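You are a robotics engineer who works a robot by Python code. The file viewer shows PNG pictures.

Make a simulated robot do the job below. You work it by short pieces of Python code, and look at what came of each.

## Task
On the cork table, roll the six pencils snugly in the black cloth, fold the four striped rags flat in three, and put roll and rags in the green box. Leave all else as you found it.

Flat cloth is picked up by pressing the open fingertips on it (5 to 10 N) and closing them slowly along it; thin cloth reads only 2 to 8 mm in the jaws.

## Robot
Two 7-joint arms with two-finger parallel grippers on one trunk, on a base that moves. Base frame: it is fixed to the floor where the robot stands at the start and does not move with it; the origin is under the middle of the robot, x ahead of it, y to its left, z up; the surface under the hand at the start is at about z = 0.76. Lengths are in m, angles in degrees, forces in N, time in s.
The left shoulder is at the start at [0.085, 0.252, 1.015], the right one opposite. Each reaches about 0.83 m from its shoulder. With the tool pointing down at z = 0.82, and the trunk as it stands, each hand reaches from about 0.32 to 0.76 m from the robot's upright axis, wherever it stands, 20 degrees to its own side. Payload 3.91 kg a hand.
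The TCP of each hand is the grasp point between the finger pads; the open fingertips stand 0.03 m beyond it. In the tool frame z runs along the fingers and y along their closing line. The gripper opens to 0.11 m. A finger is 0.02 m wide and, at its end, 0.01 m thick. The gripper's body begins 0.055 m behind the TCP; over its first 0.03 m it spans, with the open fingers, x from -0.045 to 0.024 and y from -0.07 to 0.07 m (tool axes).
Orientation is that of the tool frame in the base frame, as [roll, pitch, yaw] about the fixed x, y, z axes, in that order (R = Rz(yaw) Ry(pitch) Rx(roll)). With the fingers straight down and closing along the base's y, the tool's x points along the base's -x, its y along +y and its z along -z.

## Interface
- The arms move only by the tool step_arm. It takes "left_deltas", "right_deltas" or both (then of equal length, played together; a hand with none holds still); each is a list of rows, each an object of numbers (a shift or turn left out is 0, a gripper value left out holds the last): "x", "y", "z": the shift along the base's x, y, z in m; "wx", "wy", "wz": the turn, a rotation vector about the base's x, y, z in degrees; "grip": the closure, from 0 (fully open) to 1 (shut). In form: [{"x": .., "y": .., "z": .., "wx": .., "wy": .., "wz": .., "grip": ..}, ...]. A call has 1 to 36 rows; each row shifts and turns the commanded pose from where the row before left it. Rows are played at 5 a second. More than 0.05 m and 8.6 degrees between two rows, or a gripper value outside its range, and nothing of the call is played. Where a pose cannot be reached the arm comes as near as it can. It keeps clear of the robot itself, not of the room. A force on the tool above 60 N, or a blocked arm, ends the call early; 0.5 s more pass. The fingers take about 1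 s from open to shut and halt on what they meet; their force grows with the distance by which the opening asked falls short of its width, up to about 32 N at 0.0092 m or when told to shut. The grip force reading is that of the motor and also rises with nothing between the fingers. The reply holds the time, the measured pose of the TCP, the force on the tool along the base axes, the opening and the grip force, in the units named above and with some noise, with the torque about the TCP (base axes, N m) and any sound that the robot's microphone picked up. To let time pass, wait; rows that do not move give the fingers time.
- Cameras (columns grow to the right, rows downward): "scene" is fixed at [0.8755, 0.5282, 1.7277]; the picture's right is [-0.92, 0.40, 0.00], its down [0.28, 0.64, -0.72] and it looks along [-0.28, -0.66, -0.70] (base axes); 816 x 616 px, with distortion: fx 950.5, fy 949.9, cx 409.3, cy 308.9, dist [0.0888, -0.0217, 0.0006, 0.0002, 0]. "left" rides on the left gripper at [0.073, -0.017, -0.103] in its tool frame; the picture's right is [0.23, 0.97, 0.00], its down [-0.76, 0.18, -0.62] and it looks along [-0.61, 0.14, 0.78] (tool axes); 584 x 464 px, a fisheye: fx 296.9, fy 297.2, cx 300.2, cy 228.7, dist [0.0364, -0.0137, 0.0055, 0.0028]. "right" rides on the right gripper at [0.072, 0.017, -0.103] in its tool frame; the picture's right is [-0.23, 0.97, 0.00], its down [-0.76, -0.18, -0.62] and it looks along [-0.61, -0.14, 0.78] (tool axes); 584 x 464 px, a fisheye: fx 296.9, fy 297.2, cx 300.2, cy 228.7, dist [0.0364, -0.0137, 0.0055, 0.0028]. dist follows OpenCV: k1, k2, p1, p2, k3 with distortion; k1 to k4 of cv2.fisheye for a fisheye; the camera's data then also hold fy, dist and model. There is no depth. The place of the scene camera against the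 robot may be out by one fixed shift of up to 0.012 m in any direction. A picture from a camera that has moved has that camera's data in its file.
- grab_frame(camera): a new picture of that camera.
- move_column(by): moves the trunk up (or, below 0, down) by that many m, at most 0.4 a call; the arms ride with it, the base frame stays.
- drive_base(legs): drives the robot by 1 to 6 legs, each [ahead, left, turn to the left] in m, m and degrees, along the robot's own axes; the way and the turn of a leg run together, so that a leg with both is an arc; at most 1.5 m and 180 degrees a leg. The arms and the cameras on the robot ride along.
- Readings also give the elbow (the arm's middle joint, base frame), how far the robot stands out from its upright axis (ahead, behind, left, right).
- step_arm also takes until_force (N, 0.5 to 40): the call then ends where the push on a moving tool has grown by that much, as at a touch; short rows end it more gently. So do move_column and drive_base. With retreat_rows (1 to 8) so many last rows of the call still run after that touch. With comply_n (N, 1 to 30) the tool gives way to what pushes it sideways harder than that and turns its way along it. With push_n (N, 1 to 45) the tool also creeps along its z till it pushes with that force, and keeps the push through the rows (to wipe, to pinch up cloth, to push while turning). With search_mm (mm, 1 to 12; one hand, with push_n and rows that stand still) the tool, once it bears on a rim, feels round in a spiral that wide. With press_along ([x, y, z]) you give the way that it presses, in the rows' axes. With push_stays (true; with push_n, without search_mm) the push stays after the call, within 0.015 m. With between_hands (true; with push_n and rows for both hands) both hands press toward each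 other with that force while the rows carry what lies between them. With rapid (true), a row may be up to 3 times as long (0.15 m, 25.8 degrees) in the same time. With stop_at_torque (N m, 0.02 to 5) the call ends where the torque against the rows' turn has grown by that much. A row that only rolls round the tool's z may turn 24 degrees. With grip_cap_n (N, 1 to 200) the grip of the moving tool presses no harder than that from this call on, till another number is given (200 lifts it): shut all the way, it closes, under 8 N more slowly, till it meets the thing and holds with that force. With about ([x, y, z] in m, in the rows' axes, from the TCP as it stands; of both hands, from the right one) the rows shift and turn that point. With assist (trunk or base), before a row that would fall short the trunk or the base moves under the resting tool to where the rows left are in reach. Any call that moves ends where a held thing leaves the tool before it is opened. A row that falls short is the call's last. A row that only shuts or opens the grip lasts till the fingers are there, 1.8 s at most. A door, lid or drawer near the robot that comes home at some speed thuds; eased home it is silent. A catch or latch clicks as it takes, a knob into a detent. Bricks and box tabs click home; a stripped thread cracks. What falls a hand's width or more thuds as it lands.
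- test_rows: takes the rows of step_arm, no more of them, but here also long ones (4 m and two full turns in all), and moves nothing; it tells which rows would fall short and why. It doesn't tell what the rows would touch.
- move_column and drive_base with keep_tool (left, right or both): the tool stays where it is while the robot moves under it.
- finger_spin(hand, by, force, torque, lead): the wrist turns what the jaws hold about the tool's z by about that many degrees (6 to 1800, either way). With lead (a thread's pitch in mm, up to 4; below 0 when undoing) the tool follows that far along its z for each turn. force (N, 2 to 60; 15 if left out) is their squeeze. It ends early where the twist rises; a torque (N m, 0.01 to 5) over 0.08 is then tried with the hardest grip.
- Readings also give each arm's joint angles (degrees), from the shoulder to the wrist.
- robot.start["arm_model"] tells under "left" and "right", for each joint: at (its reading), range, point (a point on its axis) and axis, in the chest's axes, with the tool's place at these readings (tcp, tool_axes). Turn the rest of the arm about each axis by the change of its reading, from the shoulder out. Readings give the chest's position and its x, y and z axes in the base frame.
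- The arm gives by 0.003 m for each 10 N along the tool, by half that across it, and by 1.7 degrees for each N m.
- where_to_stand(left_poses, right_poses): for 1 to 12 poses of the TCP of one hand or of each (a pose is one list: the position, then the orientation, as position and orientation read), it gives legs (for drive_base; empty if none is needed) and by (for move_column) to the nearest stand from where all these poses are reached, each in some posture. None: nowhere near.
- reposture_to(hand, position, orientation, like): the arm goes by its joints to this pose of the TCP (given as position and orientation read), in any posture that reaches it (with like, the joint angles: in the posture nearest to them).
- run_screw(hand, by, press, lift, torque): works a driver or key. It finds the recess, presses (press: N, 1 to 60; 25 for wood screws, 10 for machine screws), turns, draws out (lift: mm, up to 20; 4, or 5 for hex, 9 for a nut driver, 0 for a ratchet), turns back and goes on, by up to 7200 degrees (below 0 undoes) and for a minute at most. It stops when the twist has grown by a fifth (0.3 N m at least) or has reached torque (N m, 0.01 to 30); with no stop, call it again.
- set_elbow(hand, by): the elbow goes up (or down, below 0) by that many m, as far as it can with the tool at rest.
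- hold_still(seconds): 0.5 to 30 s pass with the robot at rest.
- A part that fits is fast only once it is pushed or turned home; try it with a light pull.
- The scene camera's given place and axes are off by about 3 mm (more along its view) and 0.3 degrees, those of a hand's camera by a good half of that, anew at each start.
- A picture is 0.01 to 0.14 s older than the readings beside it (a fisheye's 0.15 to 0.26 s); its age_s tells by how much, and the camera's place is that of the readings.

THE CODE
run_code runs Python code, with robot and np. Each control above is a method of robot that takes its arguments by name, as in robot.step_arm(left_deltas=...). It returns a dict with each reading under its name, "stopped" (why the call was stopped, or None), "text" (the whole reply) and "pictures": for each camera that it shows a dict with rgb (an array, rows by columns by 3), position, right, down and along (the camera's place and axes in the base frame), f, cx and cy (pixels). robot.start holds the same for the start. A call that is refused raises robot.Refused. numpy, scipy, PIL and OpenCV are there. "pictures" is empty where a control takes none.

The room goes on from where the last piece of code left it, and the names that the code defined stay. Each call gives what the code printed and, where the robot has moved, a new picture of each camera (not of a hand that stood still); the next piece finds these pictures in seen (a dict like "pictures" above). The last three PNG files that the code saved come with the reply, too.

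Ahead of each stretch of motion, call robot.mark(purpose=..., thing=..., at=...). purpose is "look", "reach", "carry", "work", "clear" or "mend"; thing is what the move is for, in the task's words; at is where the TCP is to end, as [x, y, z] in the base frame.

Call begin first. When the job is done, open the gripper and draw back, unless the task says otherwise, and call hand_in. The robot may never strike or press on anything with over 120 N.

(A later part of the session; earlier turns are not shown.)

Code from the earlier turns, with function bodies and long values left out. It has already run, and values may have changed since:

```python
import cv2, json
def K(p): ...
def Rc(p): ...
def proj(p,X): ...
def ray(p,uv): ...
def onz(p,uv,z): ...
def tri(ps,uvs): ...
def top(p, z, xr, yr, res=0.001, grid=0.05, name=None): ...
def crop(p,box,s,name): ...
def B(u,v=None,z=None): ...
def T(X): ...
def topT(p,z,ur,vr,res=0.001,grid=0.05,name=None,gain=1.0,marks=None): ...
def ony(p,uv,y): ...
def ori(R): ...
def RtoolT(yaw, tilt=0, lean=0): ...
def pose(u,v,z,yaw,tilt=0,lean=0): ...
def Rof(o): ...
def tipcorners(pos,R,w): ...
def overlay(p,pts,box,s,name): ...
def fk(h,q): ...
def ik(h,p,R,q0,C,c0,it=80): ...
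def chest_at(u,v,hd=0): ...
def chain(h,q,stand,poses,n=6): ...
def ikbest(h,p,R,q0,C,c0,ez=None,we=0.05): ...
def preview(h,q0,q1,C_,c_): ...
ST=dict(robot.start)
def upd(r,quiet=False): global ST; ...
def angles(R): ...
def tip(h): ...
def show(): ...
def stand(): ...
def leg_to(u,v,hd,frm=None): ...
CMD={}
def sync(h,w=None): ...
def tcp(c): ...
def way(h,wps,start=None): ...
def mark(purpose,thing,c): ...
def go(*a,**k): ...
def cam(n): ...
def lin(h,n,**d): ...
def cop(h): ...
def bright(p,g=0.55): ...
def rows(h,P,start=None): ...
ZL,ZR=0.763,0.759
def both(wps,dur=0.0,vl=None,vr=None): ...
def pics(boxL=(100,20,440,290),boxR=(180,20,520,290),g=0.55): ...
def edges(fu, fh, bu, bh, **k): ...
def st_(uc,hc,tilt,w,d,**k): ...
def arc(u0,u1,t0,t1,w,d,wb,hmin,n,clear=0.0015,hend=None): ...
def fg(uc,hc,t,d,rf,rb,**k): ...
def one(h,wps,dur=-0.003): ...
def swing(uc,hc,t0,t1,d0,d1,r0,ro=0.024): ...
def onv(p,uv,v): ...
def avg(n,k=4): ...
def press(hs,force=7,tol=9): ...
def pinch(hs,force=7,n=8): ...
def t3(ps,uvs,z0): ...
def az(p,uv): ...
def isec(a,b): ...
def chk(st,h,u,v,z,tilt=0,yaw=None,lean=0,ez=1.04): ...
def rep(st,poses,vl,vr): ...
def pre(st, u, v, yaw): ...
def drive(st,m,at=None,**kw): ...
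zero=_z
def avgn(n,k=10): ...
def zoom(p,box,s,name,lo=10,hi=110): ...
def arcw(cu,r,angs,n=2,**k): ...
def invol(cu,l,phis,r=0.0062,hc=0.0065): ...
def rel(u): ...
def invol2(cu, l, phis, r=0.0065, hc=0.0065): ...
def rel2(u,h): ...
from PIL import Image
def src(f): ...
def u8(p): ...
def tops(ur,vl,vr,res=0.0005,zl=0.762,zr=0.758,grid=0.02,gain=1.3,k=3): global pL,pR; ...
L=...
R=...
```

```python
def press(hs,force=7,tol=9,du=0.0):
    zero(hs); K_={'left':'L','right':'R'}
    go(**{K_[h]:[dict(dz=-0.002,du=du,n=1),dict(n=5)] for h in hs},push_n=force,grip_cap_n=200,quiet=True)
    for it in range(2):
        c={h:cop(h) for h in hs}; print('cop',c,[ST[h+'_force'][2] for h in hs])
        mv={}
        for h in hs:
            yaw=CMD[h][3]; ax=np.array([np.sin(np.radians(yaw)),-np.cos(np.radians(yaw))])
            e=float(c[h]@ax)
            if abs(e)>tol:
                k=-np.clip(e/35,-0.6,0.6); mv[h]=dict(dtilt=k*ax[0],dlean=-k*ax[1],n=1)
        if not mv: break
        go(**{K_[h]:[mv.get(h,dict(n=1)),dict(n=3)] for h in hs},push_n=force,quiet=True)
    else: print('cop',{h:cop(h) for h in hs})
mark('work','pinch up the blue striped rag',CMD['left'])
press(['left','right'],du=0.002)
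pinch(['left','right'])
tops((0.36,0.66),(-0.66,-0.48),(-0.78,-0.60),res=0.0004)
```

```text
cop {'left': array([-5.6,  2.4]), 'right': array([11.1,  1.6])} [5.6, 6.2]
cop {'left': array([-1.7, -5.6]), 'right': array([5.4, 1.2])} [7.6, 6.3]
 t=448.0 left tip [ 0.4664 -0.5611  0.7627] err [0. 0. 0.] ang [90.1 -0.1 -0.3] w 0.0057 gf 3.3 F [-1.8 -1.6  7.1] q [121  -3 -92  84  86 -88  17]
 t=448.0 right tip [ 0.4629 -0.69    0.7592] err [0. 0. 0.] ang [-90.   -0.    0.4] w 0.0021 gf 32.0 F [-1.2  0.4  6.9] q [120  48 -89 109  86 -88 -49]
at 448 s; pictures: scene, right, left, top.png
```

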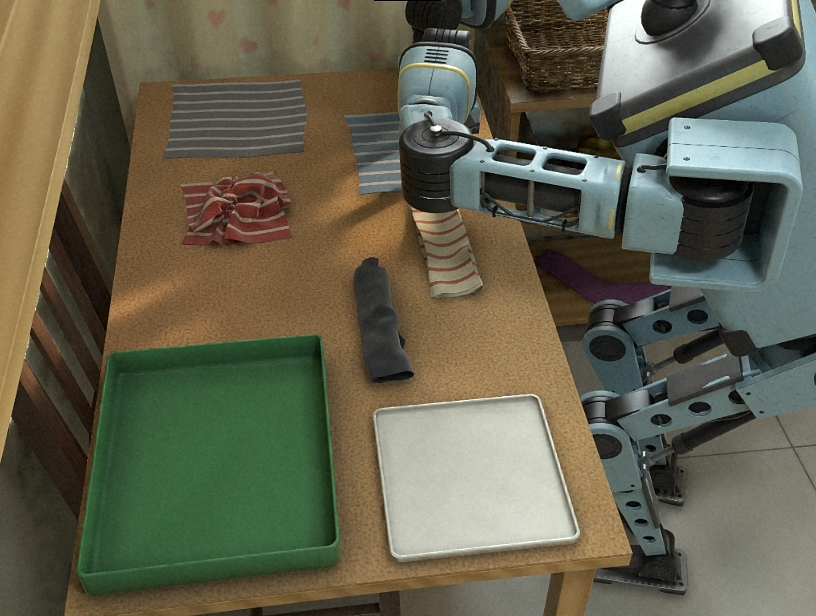

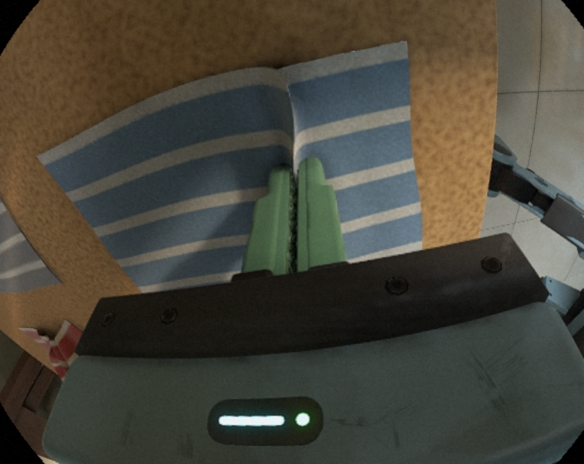

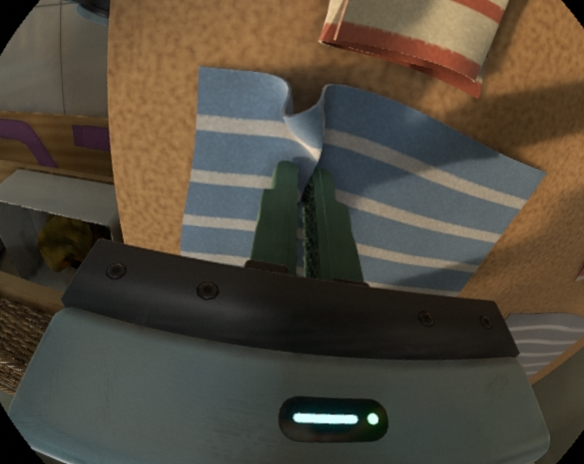

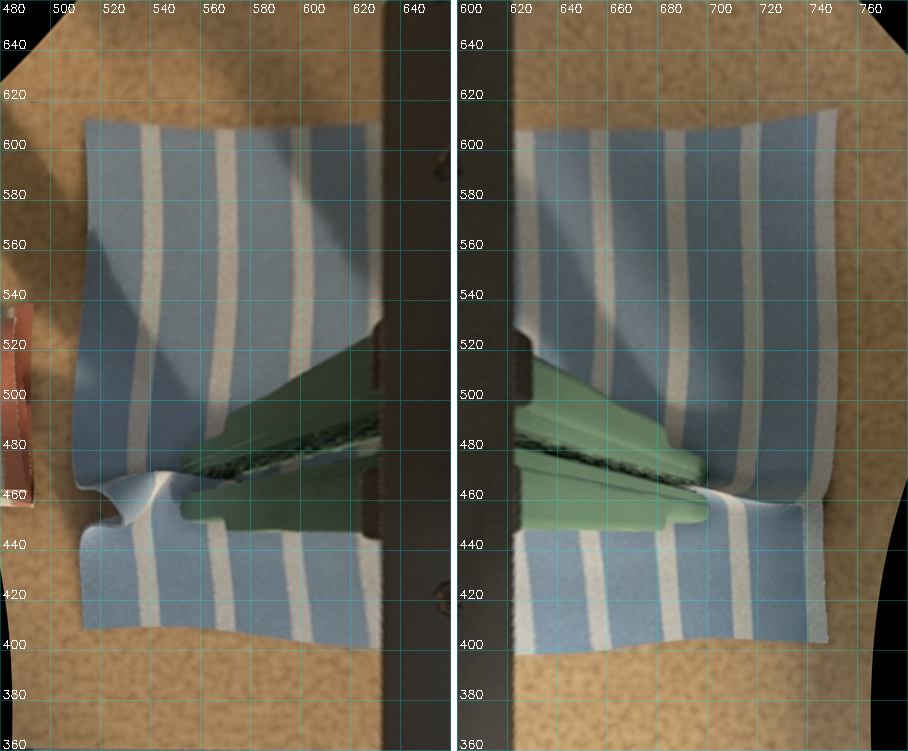

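```python
print(ST['text'][-900:])
r=robot.hold_still(seconds=0.5); upd(r,quiet=True); show()
pL=avgn('left',3); zoom(pL,(220,60,400,280),4,'l.png',lo=5,hi=200)
```

```text
0.08, -0.02]
left_gripper_width: 0.0057
left_grip_force: 3.3
left_joint angles: [121.3, -3.1, -91.5, 83.7, 86.4, -88.1, 16.7]
left_elbow: [0.4359, -0.3909, 0.9932]
right_position: [0.2575, -0.7902, 0.7892]
right_orientation: [-180.0, 0.4, -105.8]
right_force: [-1.0, 0.7, 6.9]
right_mean force: [-1.03, 0.49, 7.11]
right_ft_torque: [0.04, 0.09, 0.01]
right_gripper_width: 0.0021
right_grip_force: 32.0
right_joint angles: [119.6, 48.0, -89.4, 108.9, 85.9, -87.7, -48.8]
right_elbow: [-0.032, -0.897, 0.992]
left joints allow a turn about the tool's z of: [180.0, -150.0]
right joints allow a turn about the tool's z of: [220.0, -120.0]
trunk travel left (down, up): [-0.274, 0.241]
robot x, y, heading: [-0.0226, -0.316, -35.6]
stands out: [0.56, 0.32, 0.31, 0.55]
chest position: [0.0342, -0.3551, 1.0262]
chest axes: [[0.667, -0.4775, -0.5719], [0.582, 0.8132, -0.0002], [0.4651, -0.3327, 0.8203]]
 t=448.5 left tip [ 0.4664 -0.5611  0.7627] ang [90.1 -0.1 -0.3] w 0.0057 gf 3.2 F [-1.9 -1.5  7.2] q [121  -3 -92  84  86 -88  17] el [ 0.53 -0.26  0.99]
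 t=448.5 right tip [ 0.4629 -0.69    0.7592] ang [-90.   -0.    0.4] w 0.0021 gf 32.4 F [-1.4  0.4  7. ] q [120  48 -89 109  86 -88 -49] el [ 0.21 -0.87  0.99]
at 449 s; pictures: scene, l.png
```

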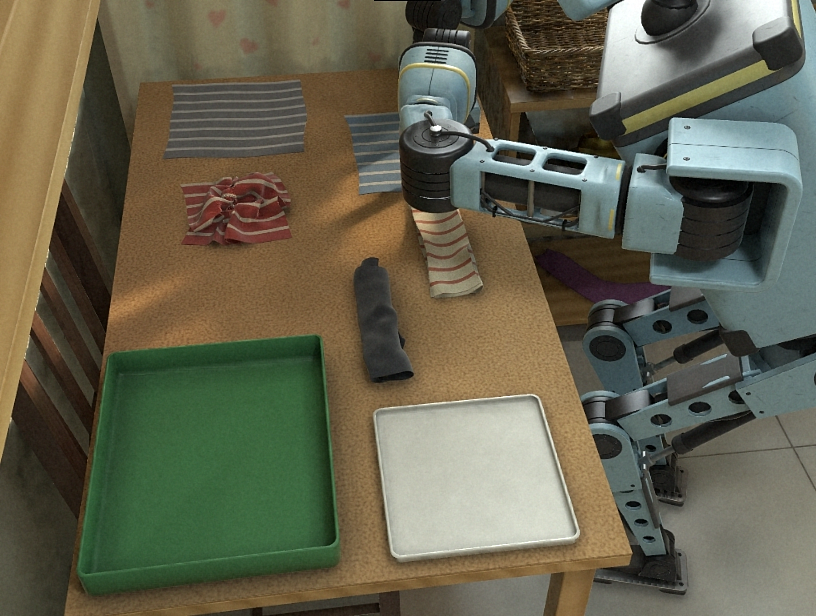

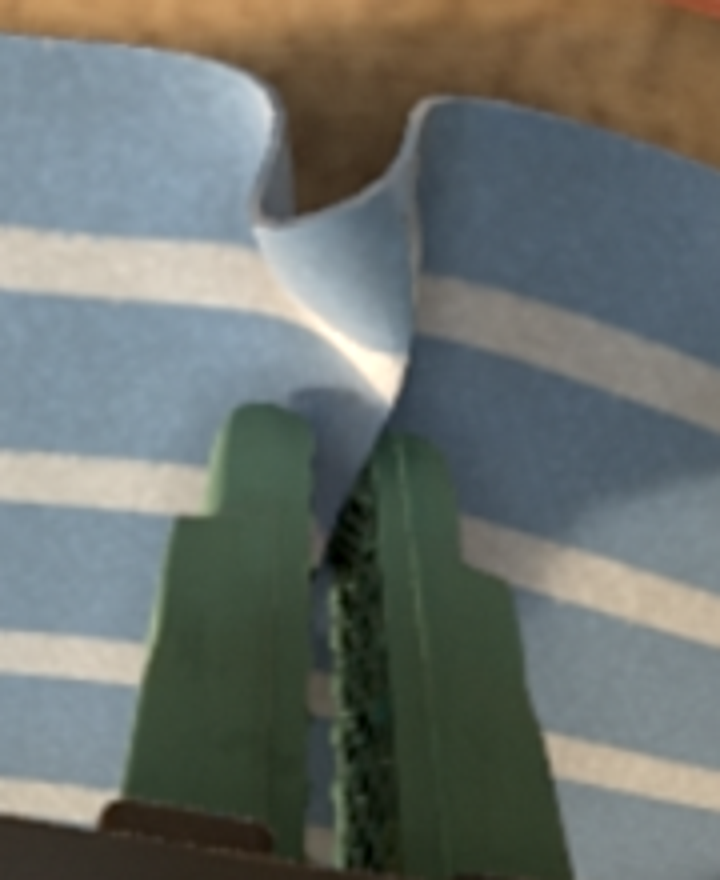

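```python
mark('work','pinch up the blue striped rag',CMD['left'])
r=robot.step_arm(left_deltas=[dict(grip=1.0),dict(grip=1.0)],grip_cap_n=200); upd(r,quiet=True); show()
pL=avgn('left',3); zoom(pL,(220,60,400,280),4,'l.png',lo=5,hi=200)
```

```text
t=449.0 left tip [ 0.4664 -0.5611  0.7627] ang [90.1 -0.1 -0.3] w 0.0057 gf 3.8 F [-1.8 -1.6  7.1] q [121  -3 -92  84  86 -88  17] el [ 0.53 -0.26  0.99]
 t=449.0 right tip [ 0.4629 -0.69    0.7592] ang [-90.   -0.    0.4] w 0.0021 gf 32.0 F [-1.2  0.6  7.2] q [120  48 -89 109  86 -88 -49] el [ 0.21 -0.87  0.99]
at 449 s; pictures: scene, l.png
```

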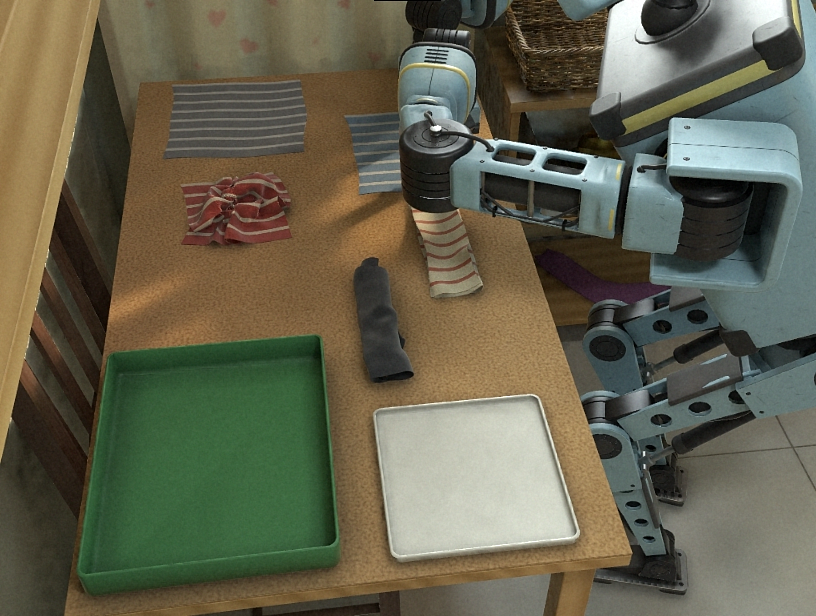

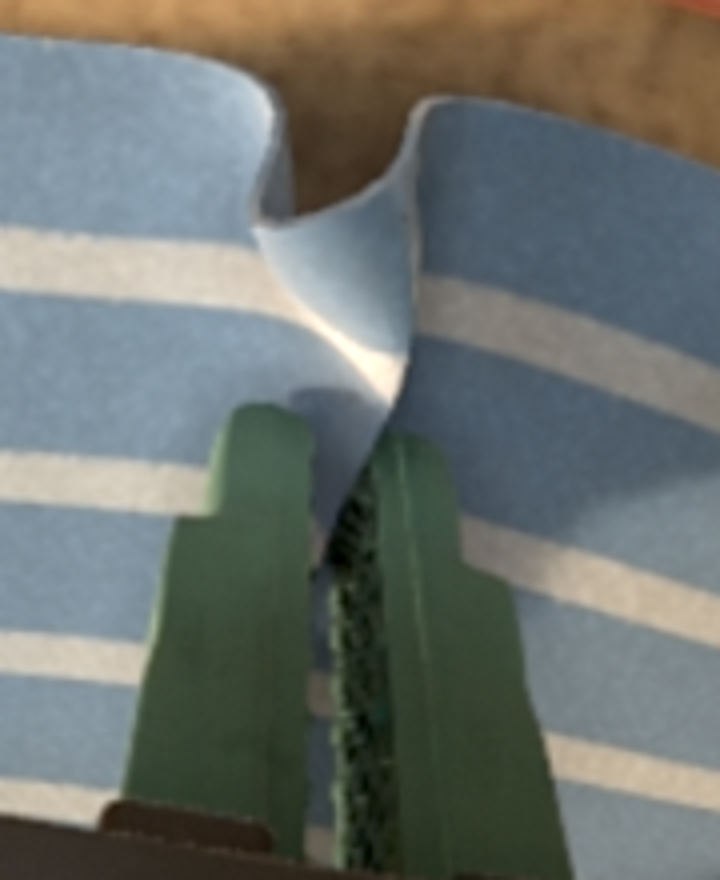

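```python
mark('mend','pinch up the blue striped rag',CMD['left'])
r=robot.step_arm(left_deltas=[dict(grip=0.915),dict(grip=1.0),dict(),dict()]); upd(r,quiet=True); show()
print([l for l in r['text'].split('\n') if not l.startswith(('left_','right_'))])
pL=avgn('left',3); zoom(pL,(220,60,400,280),4,'l.png',lo=5,hi=200)
```

```text
t=456.1 left tip [ 0.467  -0.5608  0.7628] ang [90.  -0.1 -0.4] w 0.0023 gf 12.9 F [-0.8 -0.9  1.7] q [121  -3 -91  84  86 -88  17] el [ 0.53 -0.26  0.99]
 t=456.1 right tip [ 0.4632 -0.6901  0.7592] ang [-90.    0.1   0.4] w 0.0021 gf 31.7 F [-1.1  0.6  7.4] q [120  48 -89 109  86 -88 -49] el [ 0.21 -0.87  0.99]
['t: 456.1', "left joints allow a turn about the tool's z of: [180.0, -150.0]", 'trunk travel left (down, up): [-0.274, 0.24]', 'robot x, y, heading: [-0.0226, -0.316, -35.6]', 'stands out: [0.56, 0.32, 0.31, 0.55]', 'chest position: [0.0345, -0.3553, 1.0262]', 'chest axes: [[0.6669, -0.4774, -0.5722], [0.582, 0.8132, -0.0002], [0.4654, -0.3329, 0.8201]]']
at 456 s; pictures: scene, left, l.png
```

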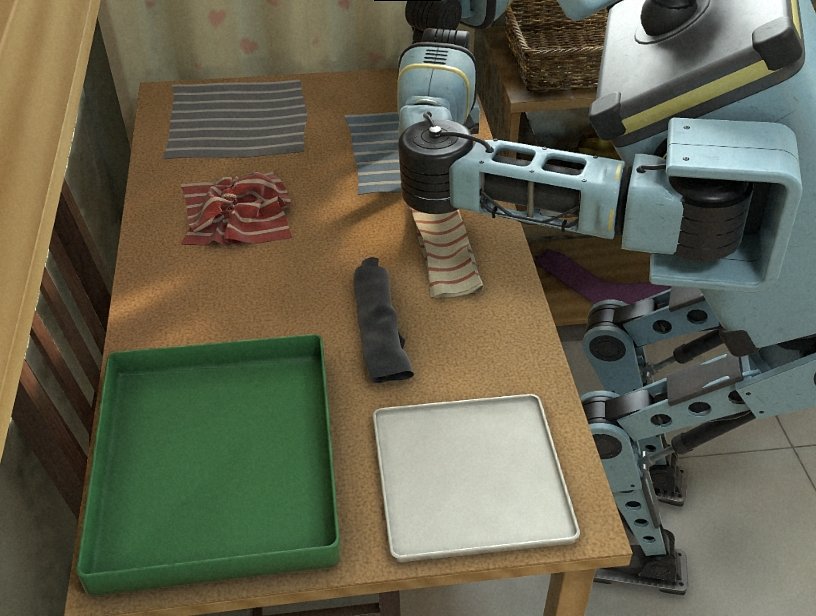

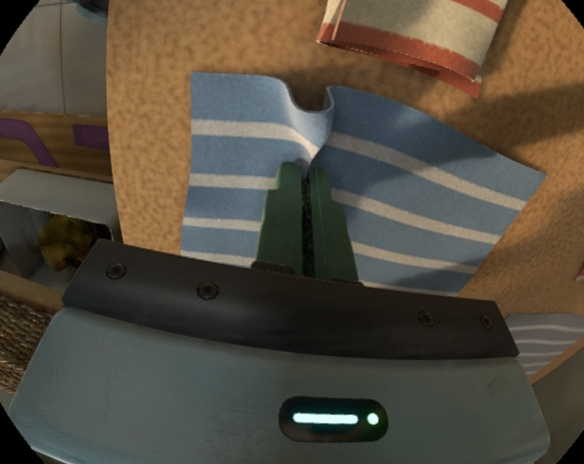

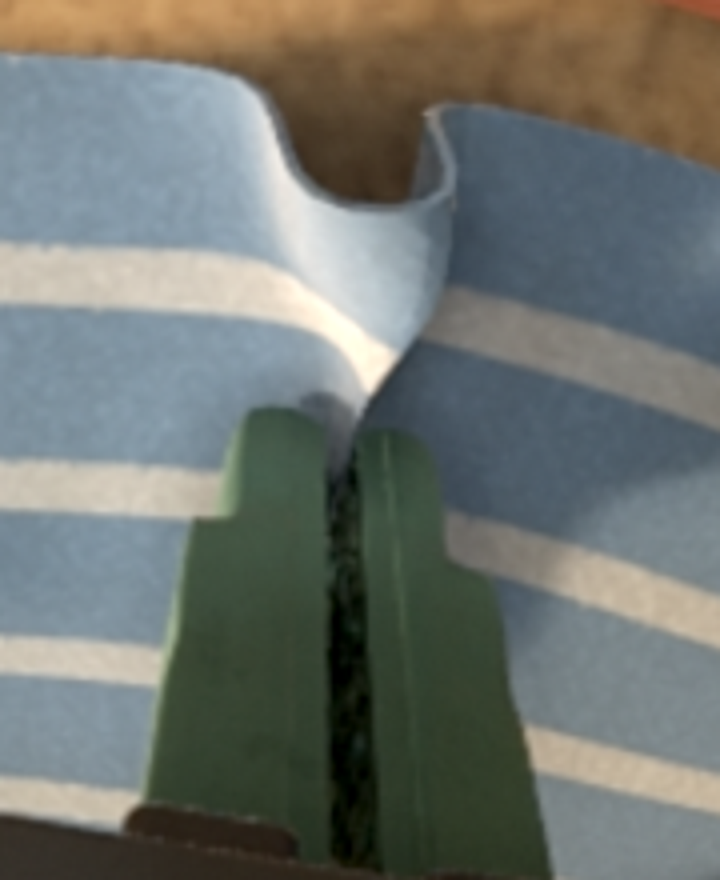

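```python
sync('left',0.0); sync('right',0.0)
L=[dict(u=0.480,dz=0.025,n=2),dict(u=0.555,dv=0.012,z=ZL+0.105,n=5),dict(u=0.615,dv=0.055,z=ZL+0.156,n=4),dict(u=0.638,v=-0.4205,z=ZL+0.158,tilt=-0.1,yaw=90,lean=0,n=5),dict(n=2)]
R=[dict(u=0.477,dz=0.027,n=2),dict(u=0.552,dv=0.012,z=ZR+0.108,n=5),dict(u=0.612,dv=0.055,z=ZR+0.159,n=4),dict(u=0.635,v=-0.5495,z=ZR+0.161,tilt=0.4,yaw=-90,lean=0,n=5),dict(n=2)]
go(L=L,R=R,test=True)
r=go(L=L,R=R,m=('work','fold the blue striped rag in three'))
```

```text
every row is in reach
 t=459.9 left tip [ 0.6382 -0.4204  0.9173] err [ 0.2  0.1 -3.7] ang [90.  -0.1  0.4] w 0.0023 gf 12.1 F [-0.3 -0.6 -0.5] q [ 133   19  -81   79   96 -103   -9]
 t=459.9 right tip [ 0.635  -0.5493  0.9164] err [ 0.   0.2 -3.6] ang [-90.1   0.4  -0.2] w 0.0021 gf 32.3 F [ 0.2 -0.3 -0.2] q [ 134    6  -84   58   94 -102  -56]
at 460 s; pictures: scene, right, left
```

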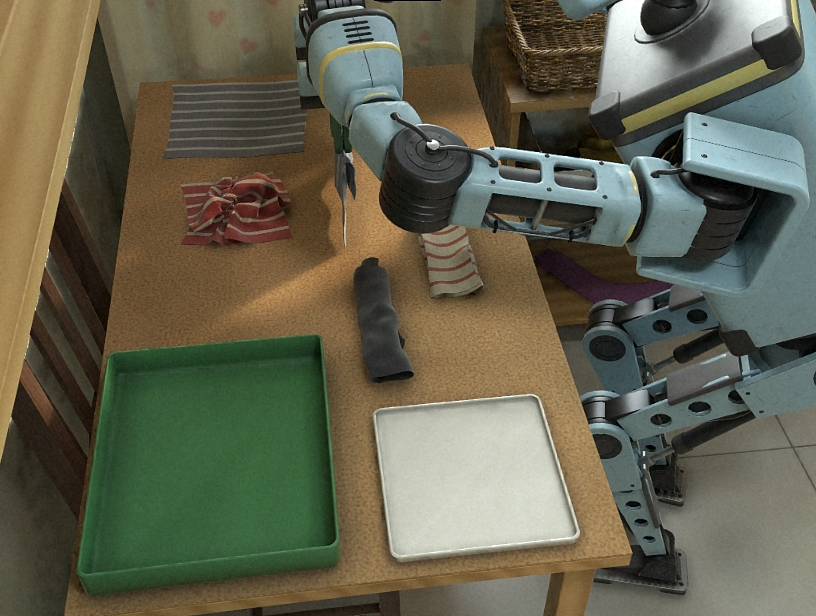

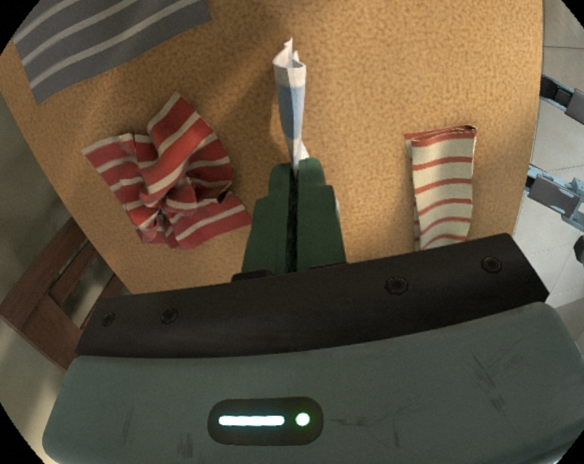

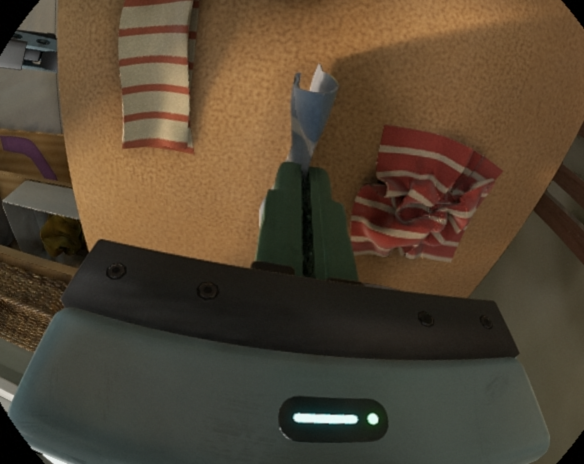

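```python
RL1=u8(avgn('left',5)); RR1=u8(avgn('right',5)); RS1=u8(avgn('scene',6))
sync('left',0.0); sync('right',0.0)
W=both([dict(u=0.628,h=0.137,n=2),dict(u=0.600,h=0.111,n=3),dict(u=0.566,h=0.079,n=3),dict(u=0.554,h=0.066,n=3),dict(n=1)],dur=-0.002)
r=go(**W,m=('work','fold the blue striped rag in three'))
tops((0.49,0.71),(-0.515,-0.335),(-0.635,-0.455),res=0.0004)
```

```text
t=463.7 left tip [ 0.5537 -0.421   0.829 ] err [-0.3 -0.6  0. ] ang [90.  -0.   0.4] w 0.0023 gf 12.5 F [-0.2 -0.5 -0.3] q [126  22 -85 100  92 -96   8]
 t=463.7 right tip [ 0.5527 -0.549   0.8253] err [0.7 0.3 0.3] ang [-90.    0.5  -0.1] w 0.0021 gf 32.1 F [ 0.2 -0.1 -0.2] q [126  20 -86  90  92 -94 -40]
at 464 s; pictures: scene, right, left, top.png
```

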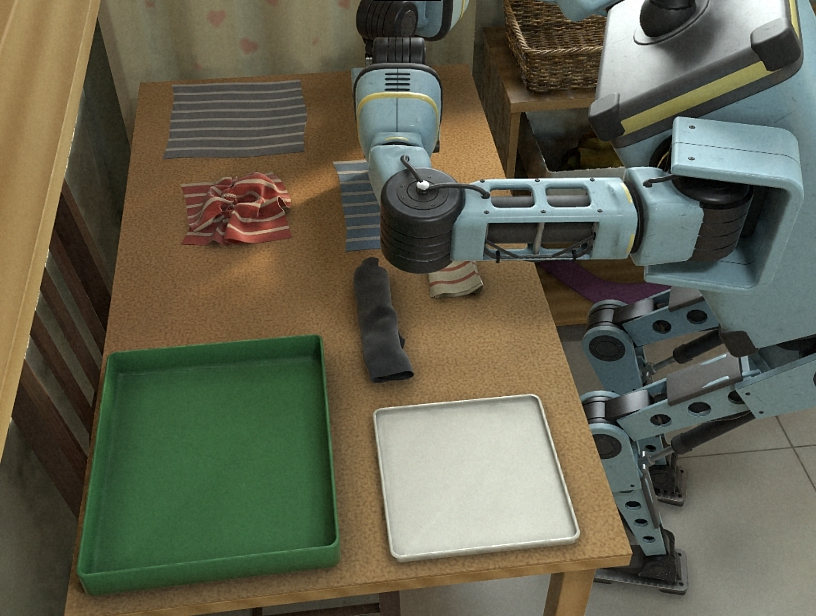

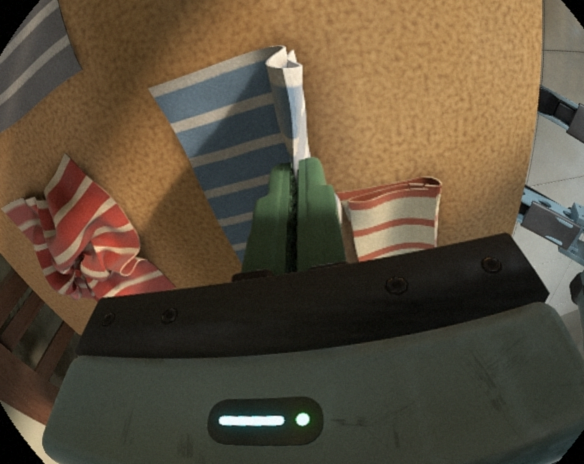

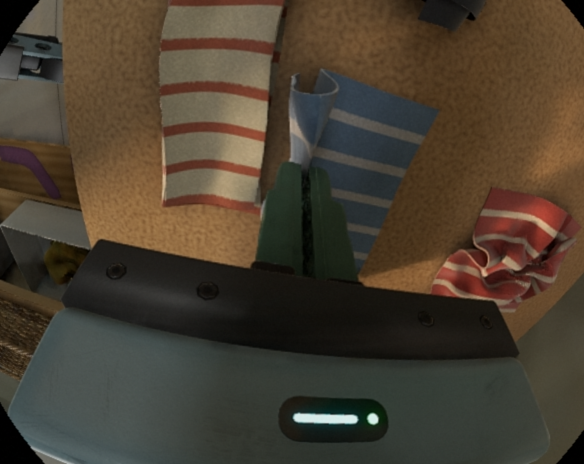

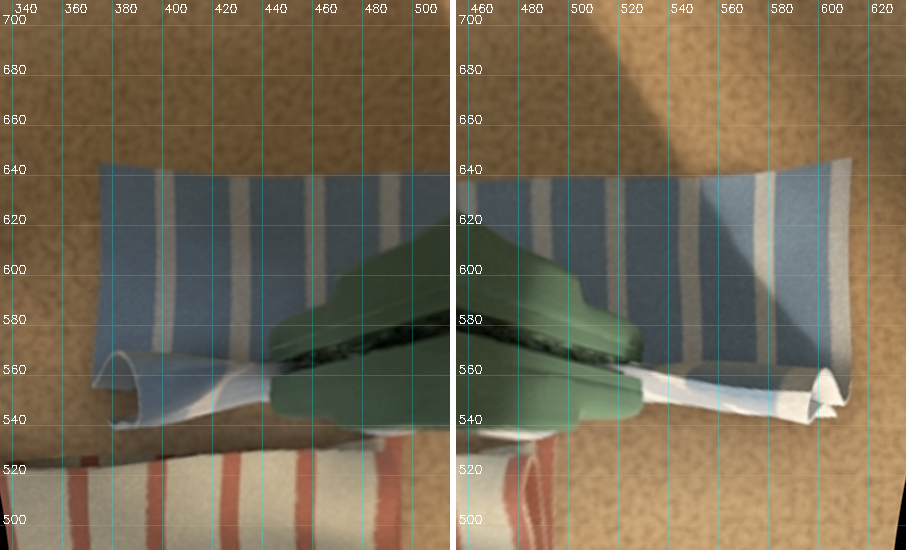

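```python
def foldover(hem,dur=0.0):
    e=hem-0.019
    return both([dict(u=e-0.038,h=0.059,tilt=6,n=3),dict(u=e-0.015,h=0.041,tilt=13,n=3),dict(u=e-0.003,h=0.024,tilt=17,n=2),dict(u=e,h=0.014,tilt=19,n=2),dict(n=1)],dur=dur)
W=foldover(0.640,dur=-0.001)
go(**W,test=True)
r=go(**W,m=('work','fold the blue striped rag in three'))
tops((0.51,0.69),(-0.515,-0.335),(-0.635,-0.455),res=0.0004,zl=0.766,zr=0.762)
```

```text
every row is in reach
 t=466.2 left tip [ 0.6205 -0.4208  0.7768] err [-0.5 -0.4 -0.2] ang [90.1 18.3  0.6] w 0.0023 gf 12.4 F [-0.1 -0.3 -0.1] q [119  18 -84  70 100 -98 -17]
 t=466.2 right tip [ 0.6203 -0.5493  0.7727] err [ 0.3  0.  -0.3] ang [-90.1  19.1   0. ] w 0.0021 gf 31.8 F [ 0.2  0.2 -0.2] q [ 122   -7  -90   31   94 -106  -70]
at 466 s; pictures: scene, right, left, top.png
```

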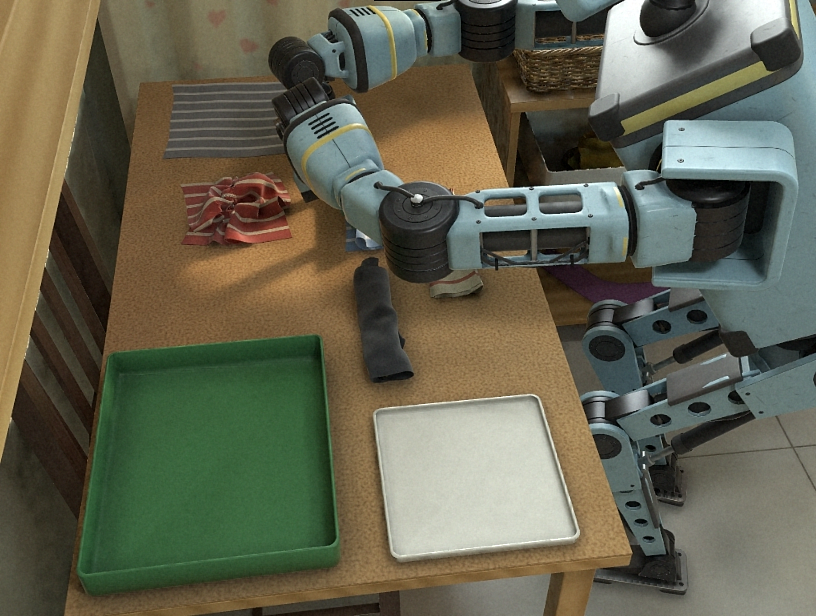

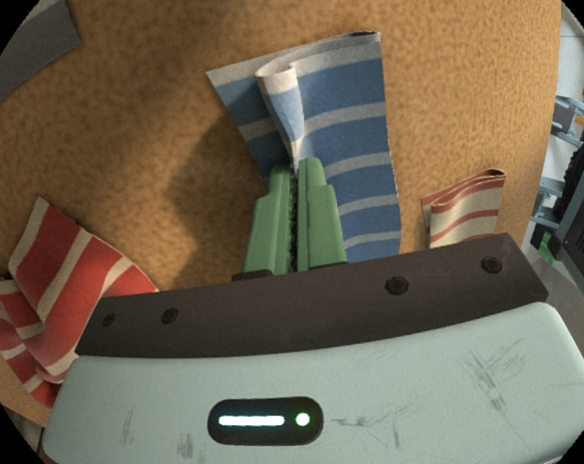

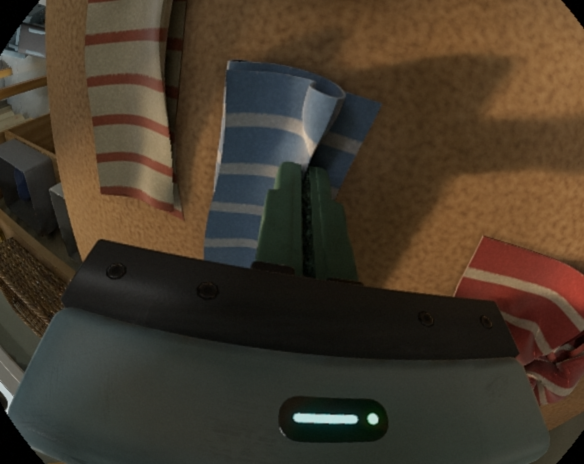

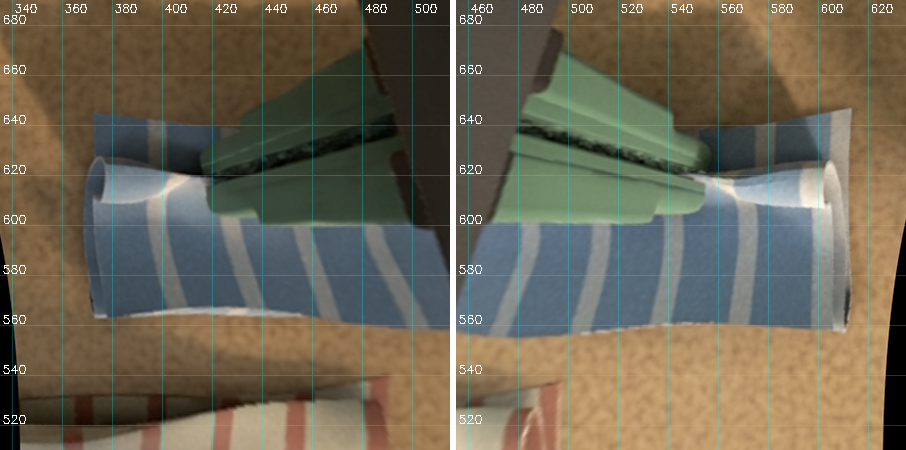

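```python
W=both(rel2(0.621,0.014),dur=-0.001)
r=go(**W,m=('clear','blue striped rag'))
tops((0.51,0.69),(-0.515,-0.335),(-0.635,-0.455),res=0.0004,zl=0.766,zr=0.762)
```

```text
t=468.5 left tip [ 0.6384 -0.421   0.7883] err [-0.6 -0.6  0.8] ang [90.2  4.1  0.3] w 0.0603 gf 0.1 F [-0.4 -0.5 -0.4] q [122  21 -87  80  91 -93 -11]
 t=468.5 right tip [ 0.6381 -0.5486  0.7836] err [0.1 0.7 0.1] ang [-90.    4.8   0.2] w 0.0603 gf 0.1 F [ 0.1  0.  -0.4] q [124   4 -90  54  91 -93 -59]
at 469 s; pictures: scene, right, left, top.png
```

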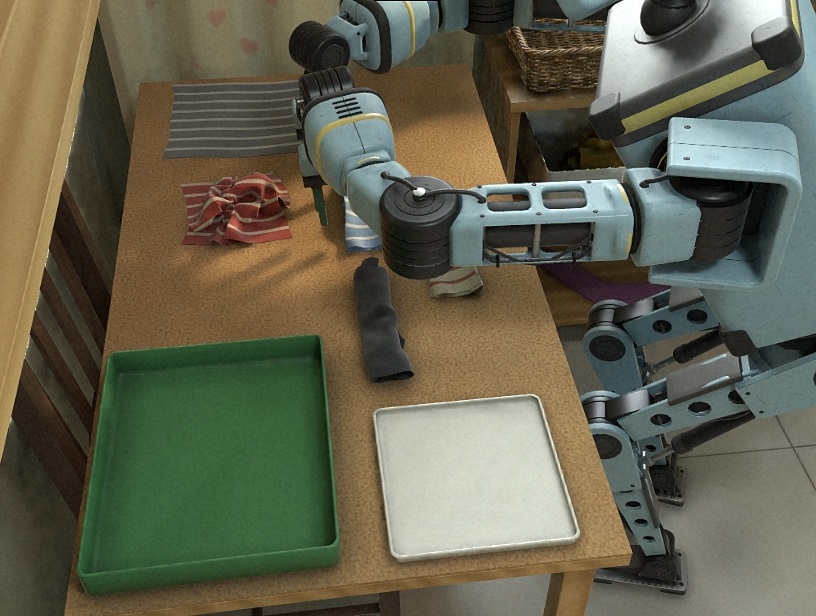

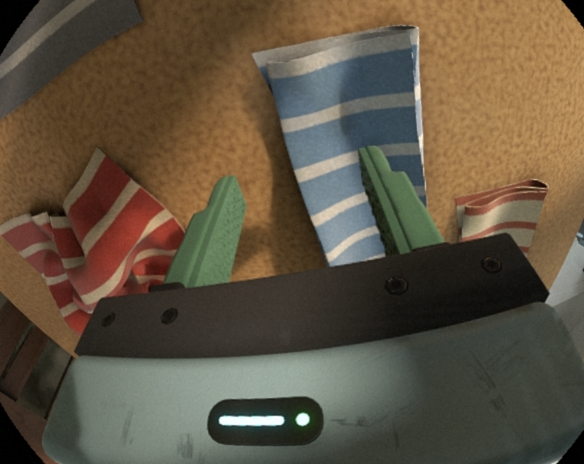

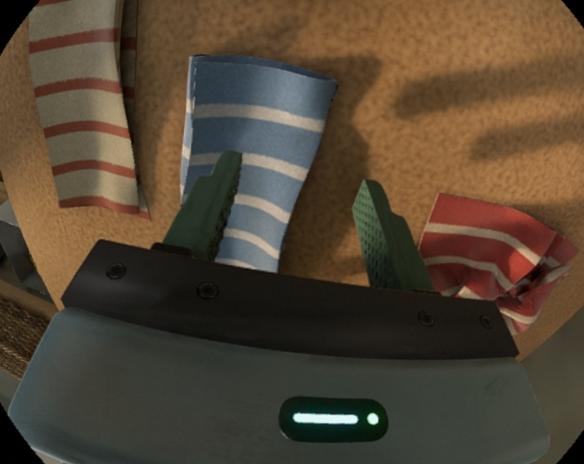

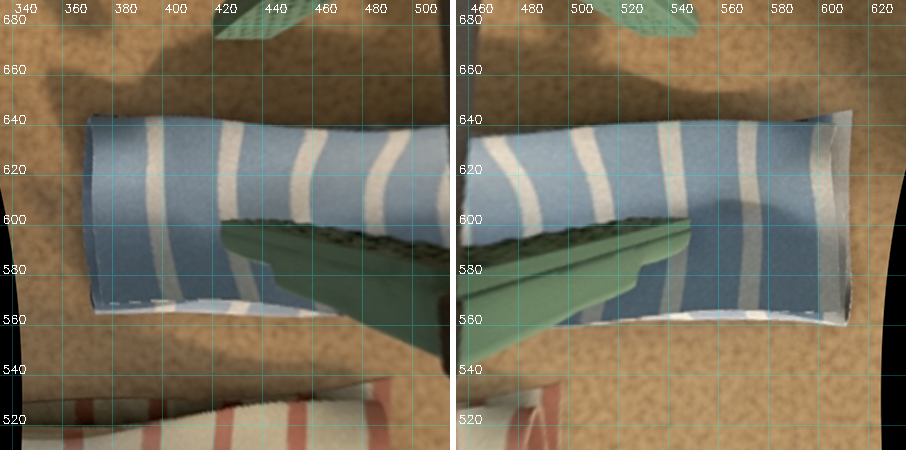

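```python
pL=u8(avgn('left',4)); pR=u8(avgn('right',4)); pS=u8(avgn('scene',8))
ur=(0.70,0.94); vr=(-0.63,-0.39); res=0.0004
ims=[topT(p,0.761,ur,vr,res,grid=0.05,gain=1.4) for p in (pS,RL1,RR1)]
Image.fromarray(np.hstack(ims)).save('top.png')
a=Image.fromarray(bright(RL1,0.7)['rgb']).crop((335,110,515,280)).resize((900,850),Image.BICUBIC)
b=Image.fromarray(bright(RR1,0.7)['rgb']).crop((75,85,255,255)).resize((900,850),Image.BICUBIC)
Image.fromarray(np.hstack([a,b])).save('h.png')
crop(pS,(170,160,305,260),8,'c.png')
```

```text
at 469 s; pictures: top.png, h.png, c.png
```

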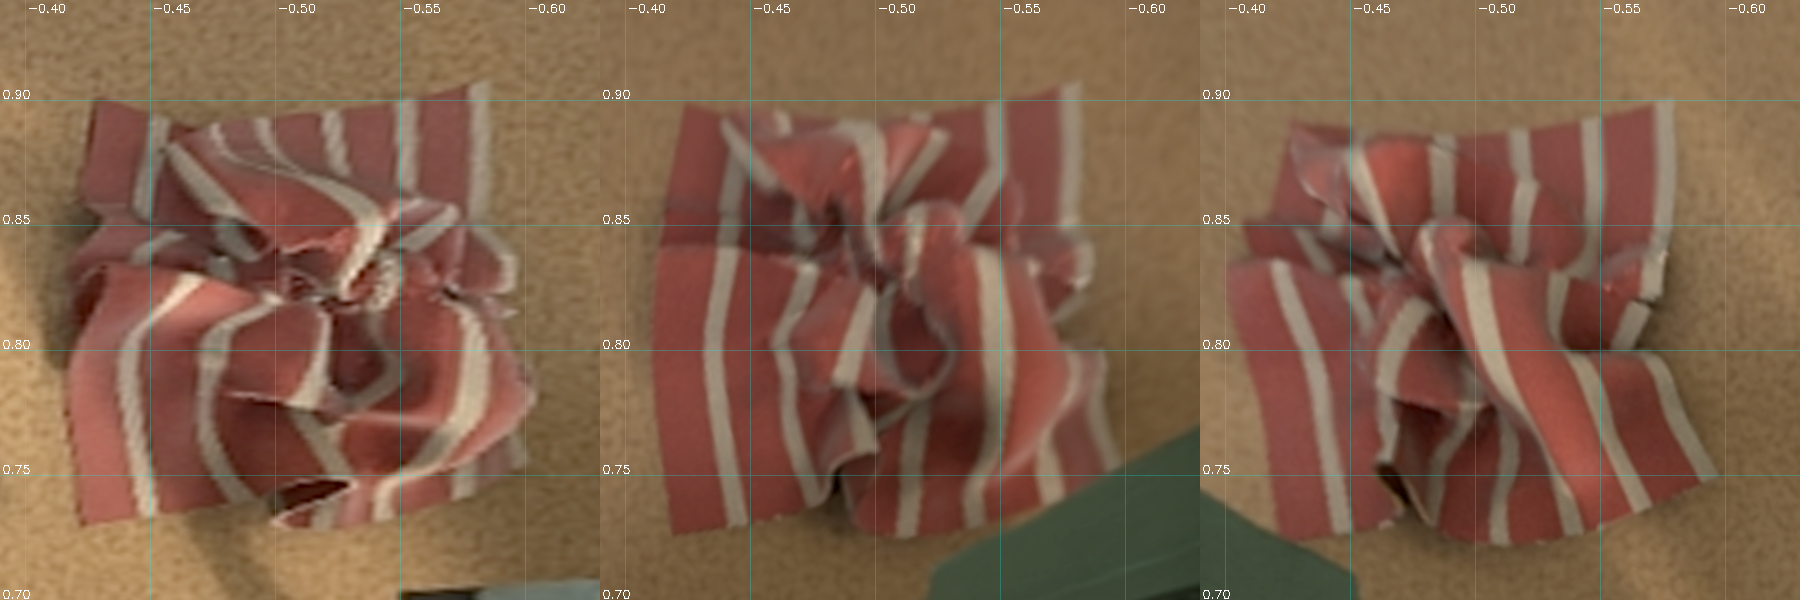

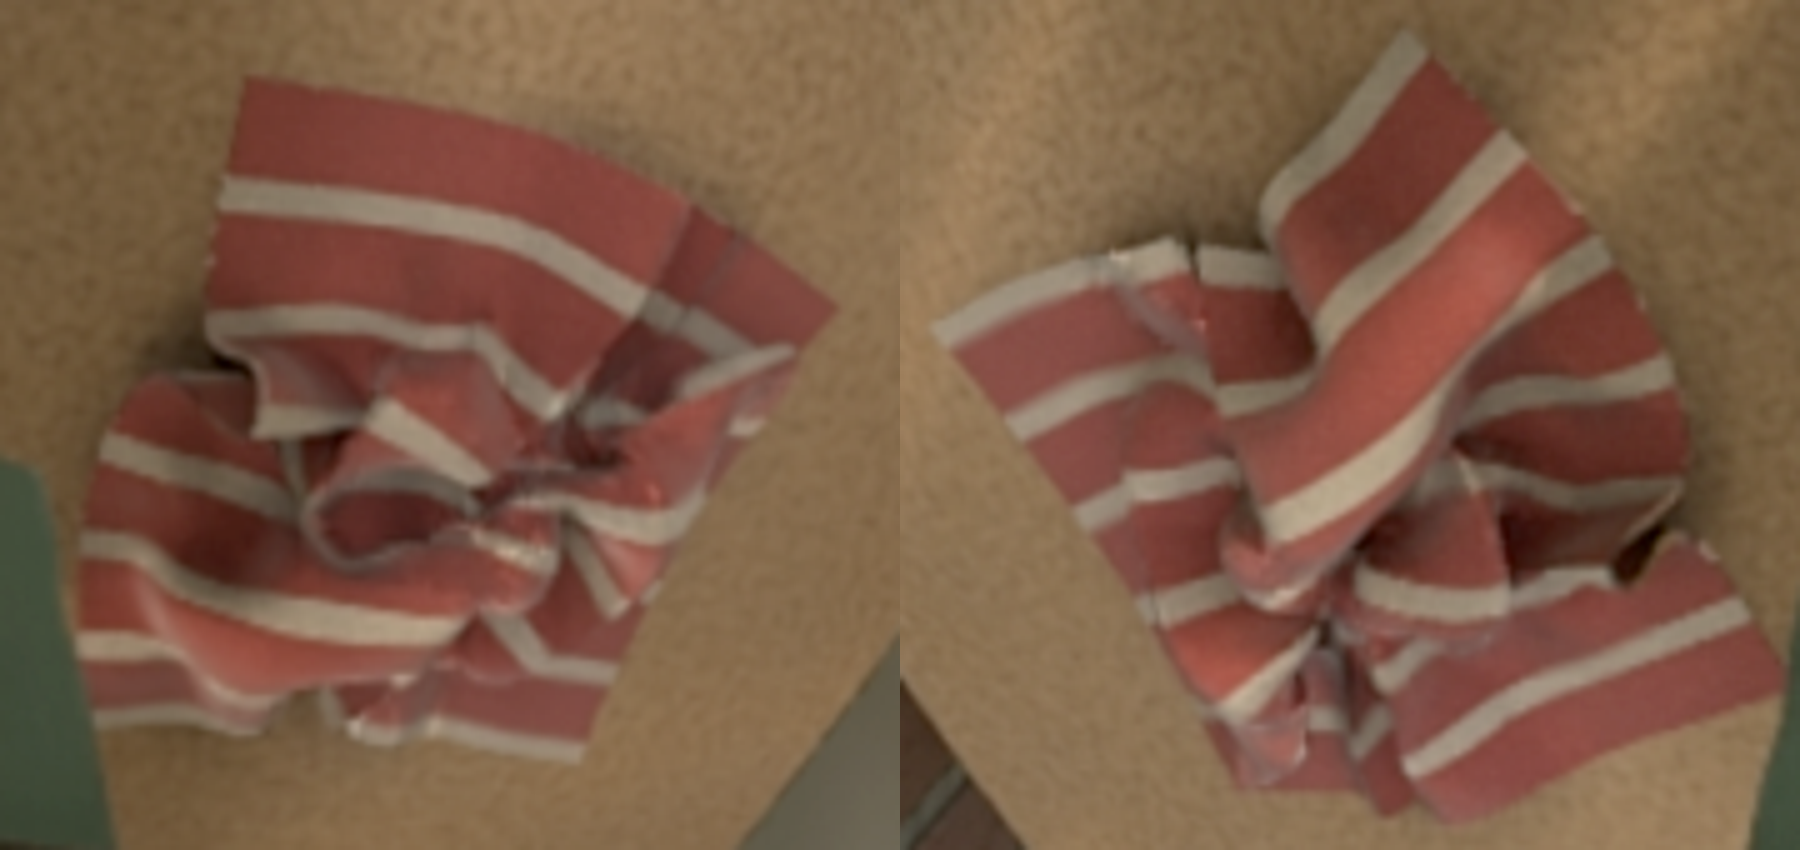

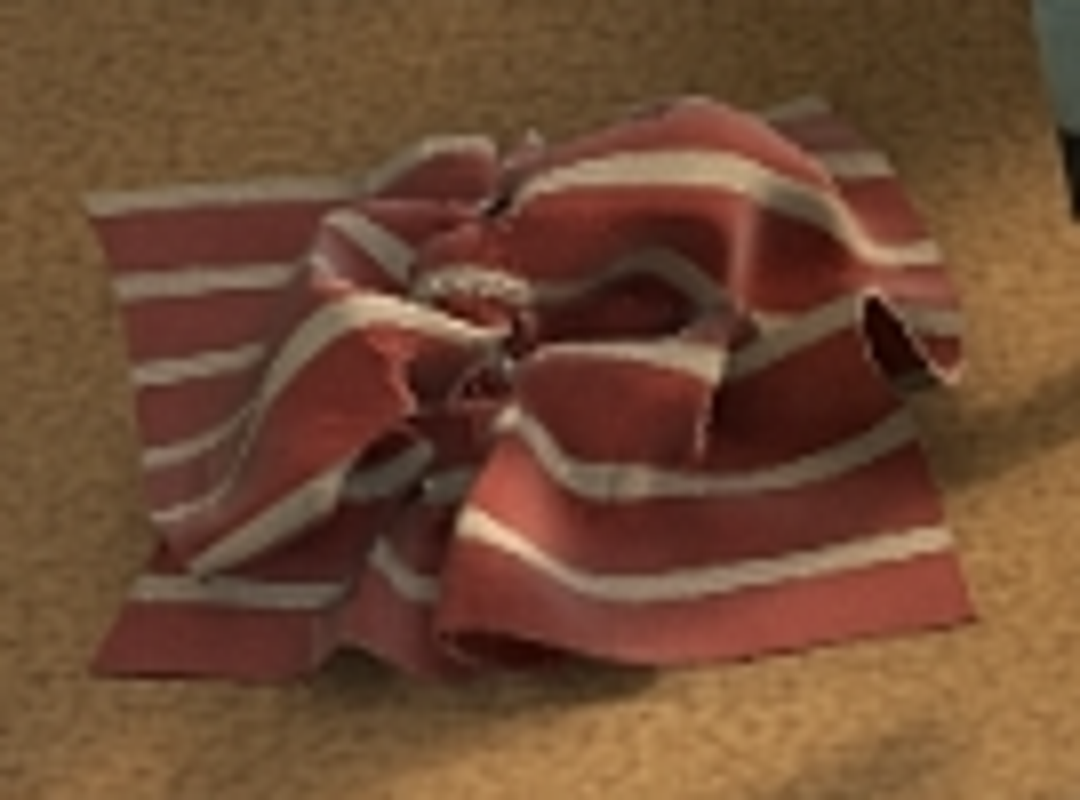

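```python
im=bright(pS,0.7)['rgb'].copy()
# table edge raised/lowered, and the robot's axis
def line(a,b,c):
    X=np.array([B(*(np.array(a)+(np.array(b)-np.array(a))*t)) for t in np.linspace(0,1,30)]); uv=proj(pS,X)
    cv2.polylines(im,[np.round(uv).astype(np.int32)],False,c,1)
u0,v0,h0=stand(); a=np.radians(h0)
fw=np.array([np.cos(a),np.sin(a)]); lf=np.array([-np.sin(a),np.cos(a)])
line((u0,v0,0),(u0,v0,1.2),(255,255,0))
for z,c in ((0.76,(255,0,0)),(0.45,(0,255,0)),(0.0,(0,255,255))):
    for d in (0.0,0.1,0.2):
        p=np.array([u0,v0])+fw*d; line((*(p+lf*0.15),z),(*(p-lf*0.15),z),c)
Image.fromarray(im).crop((480,0,816,616)).resize((840,1540),Image.BICUBIC).save('c.png')
print(T(ST['chest position']),stand())
```

```text
[ 0.13059671 -0.33260768  1.0262    ] (np.float64(0.06429443141105963), np.float64(-0.31021441953837114), -19.8)
at 469 s; pictures: c.png
```

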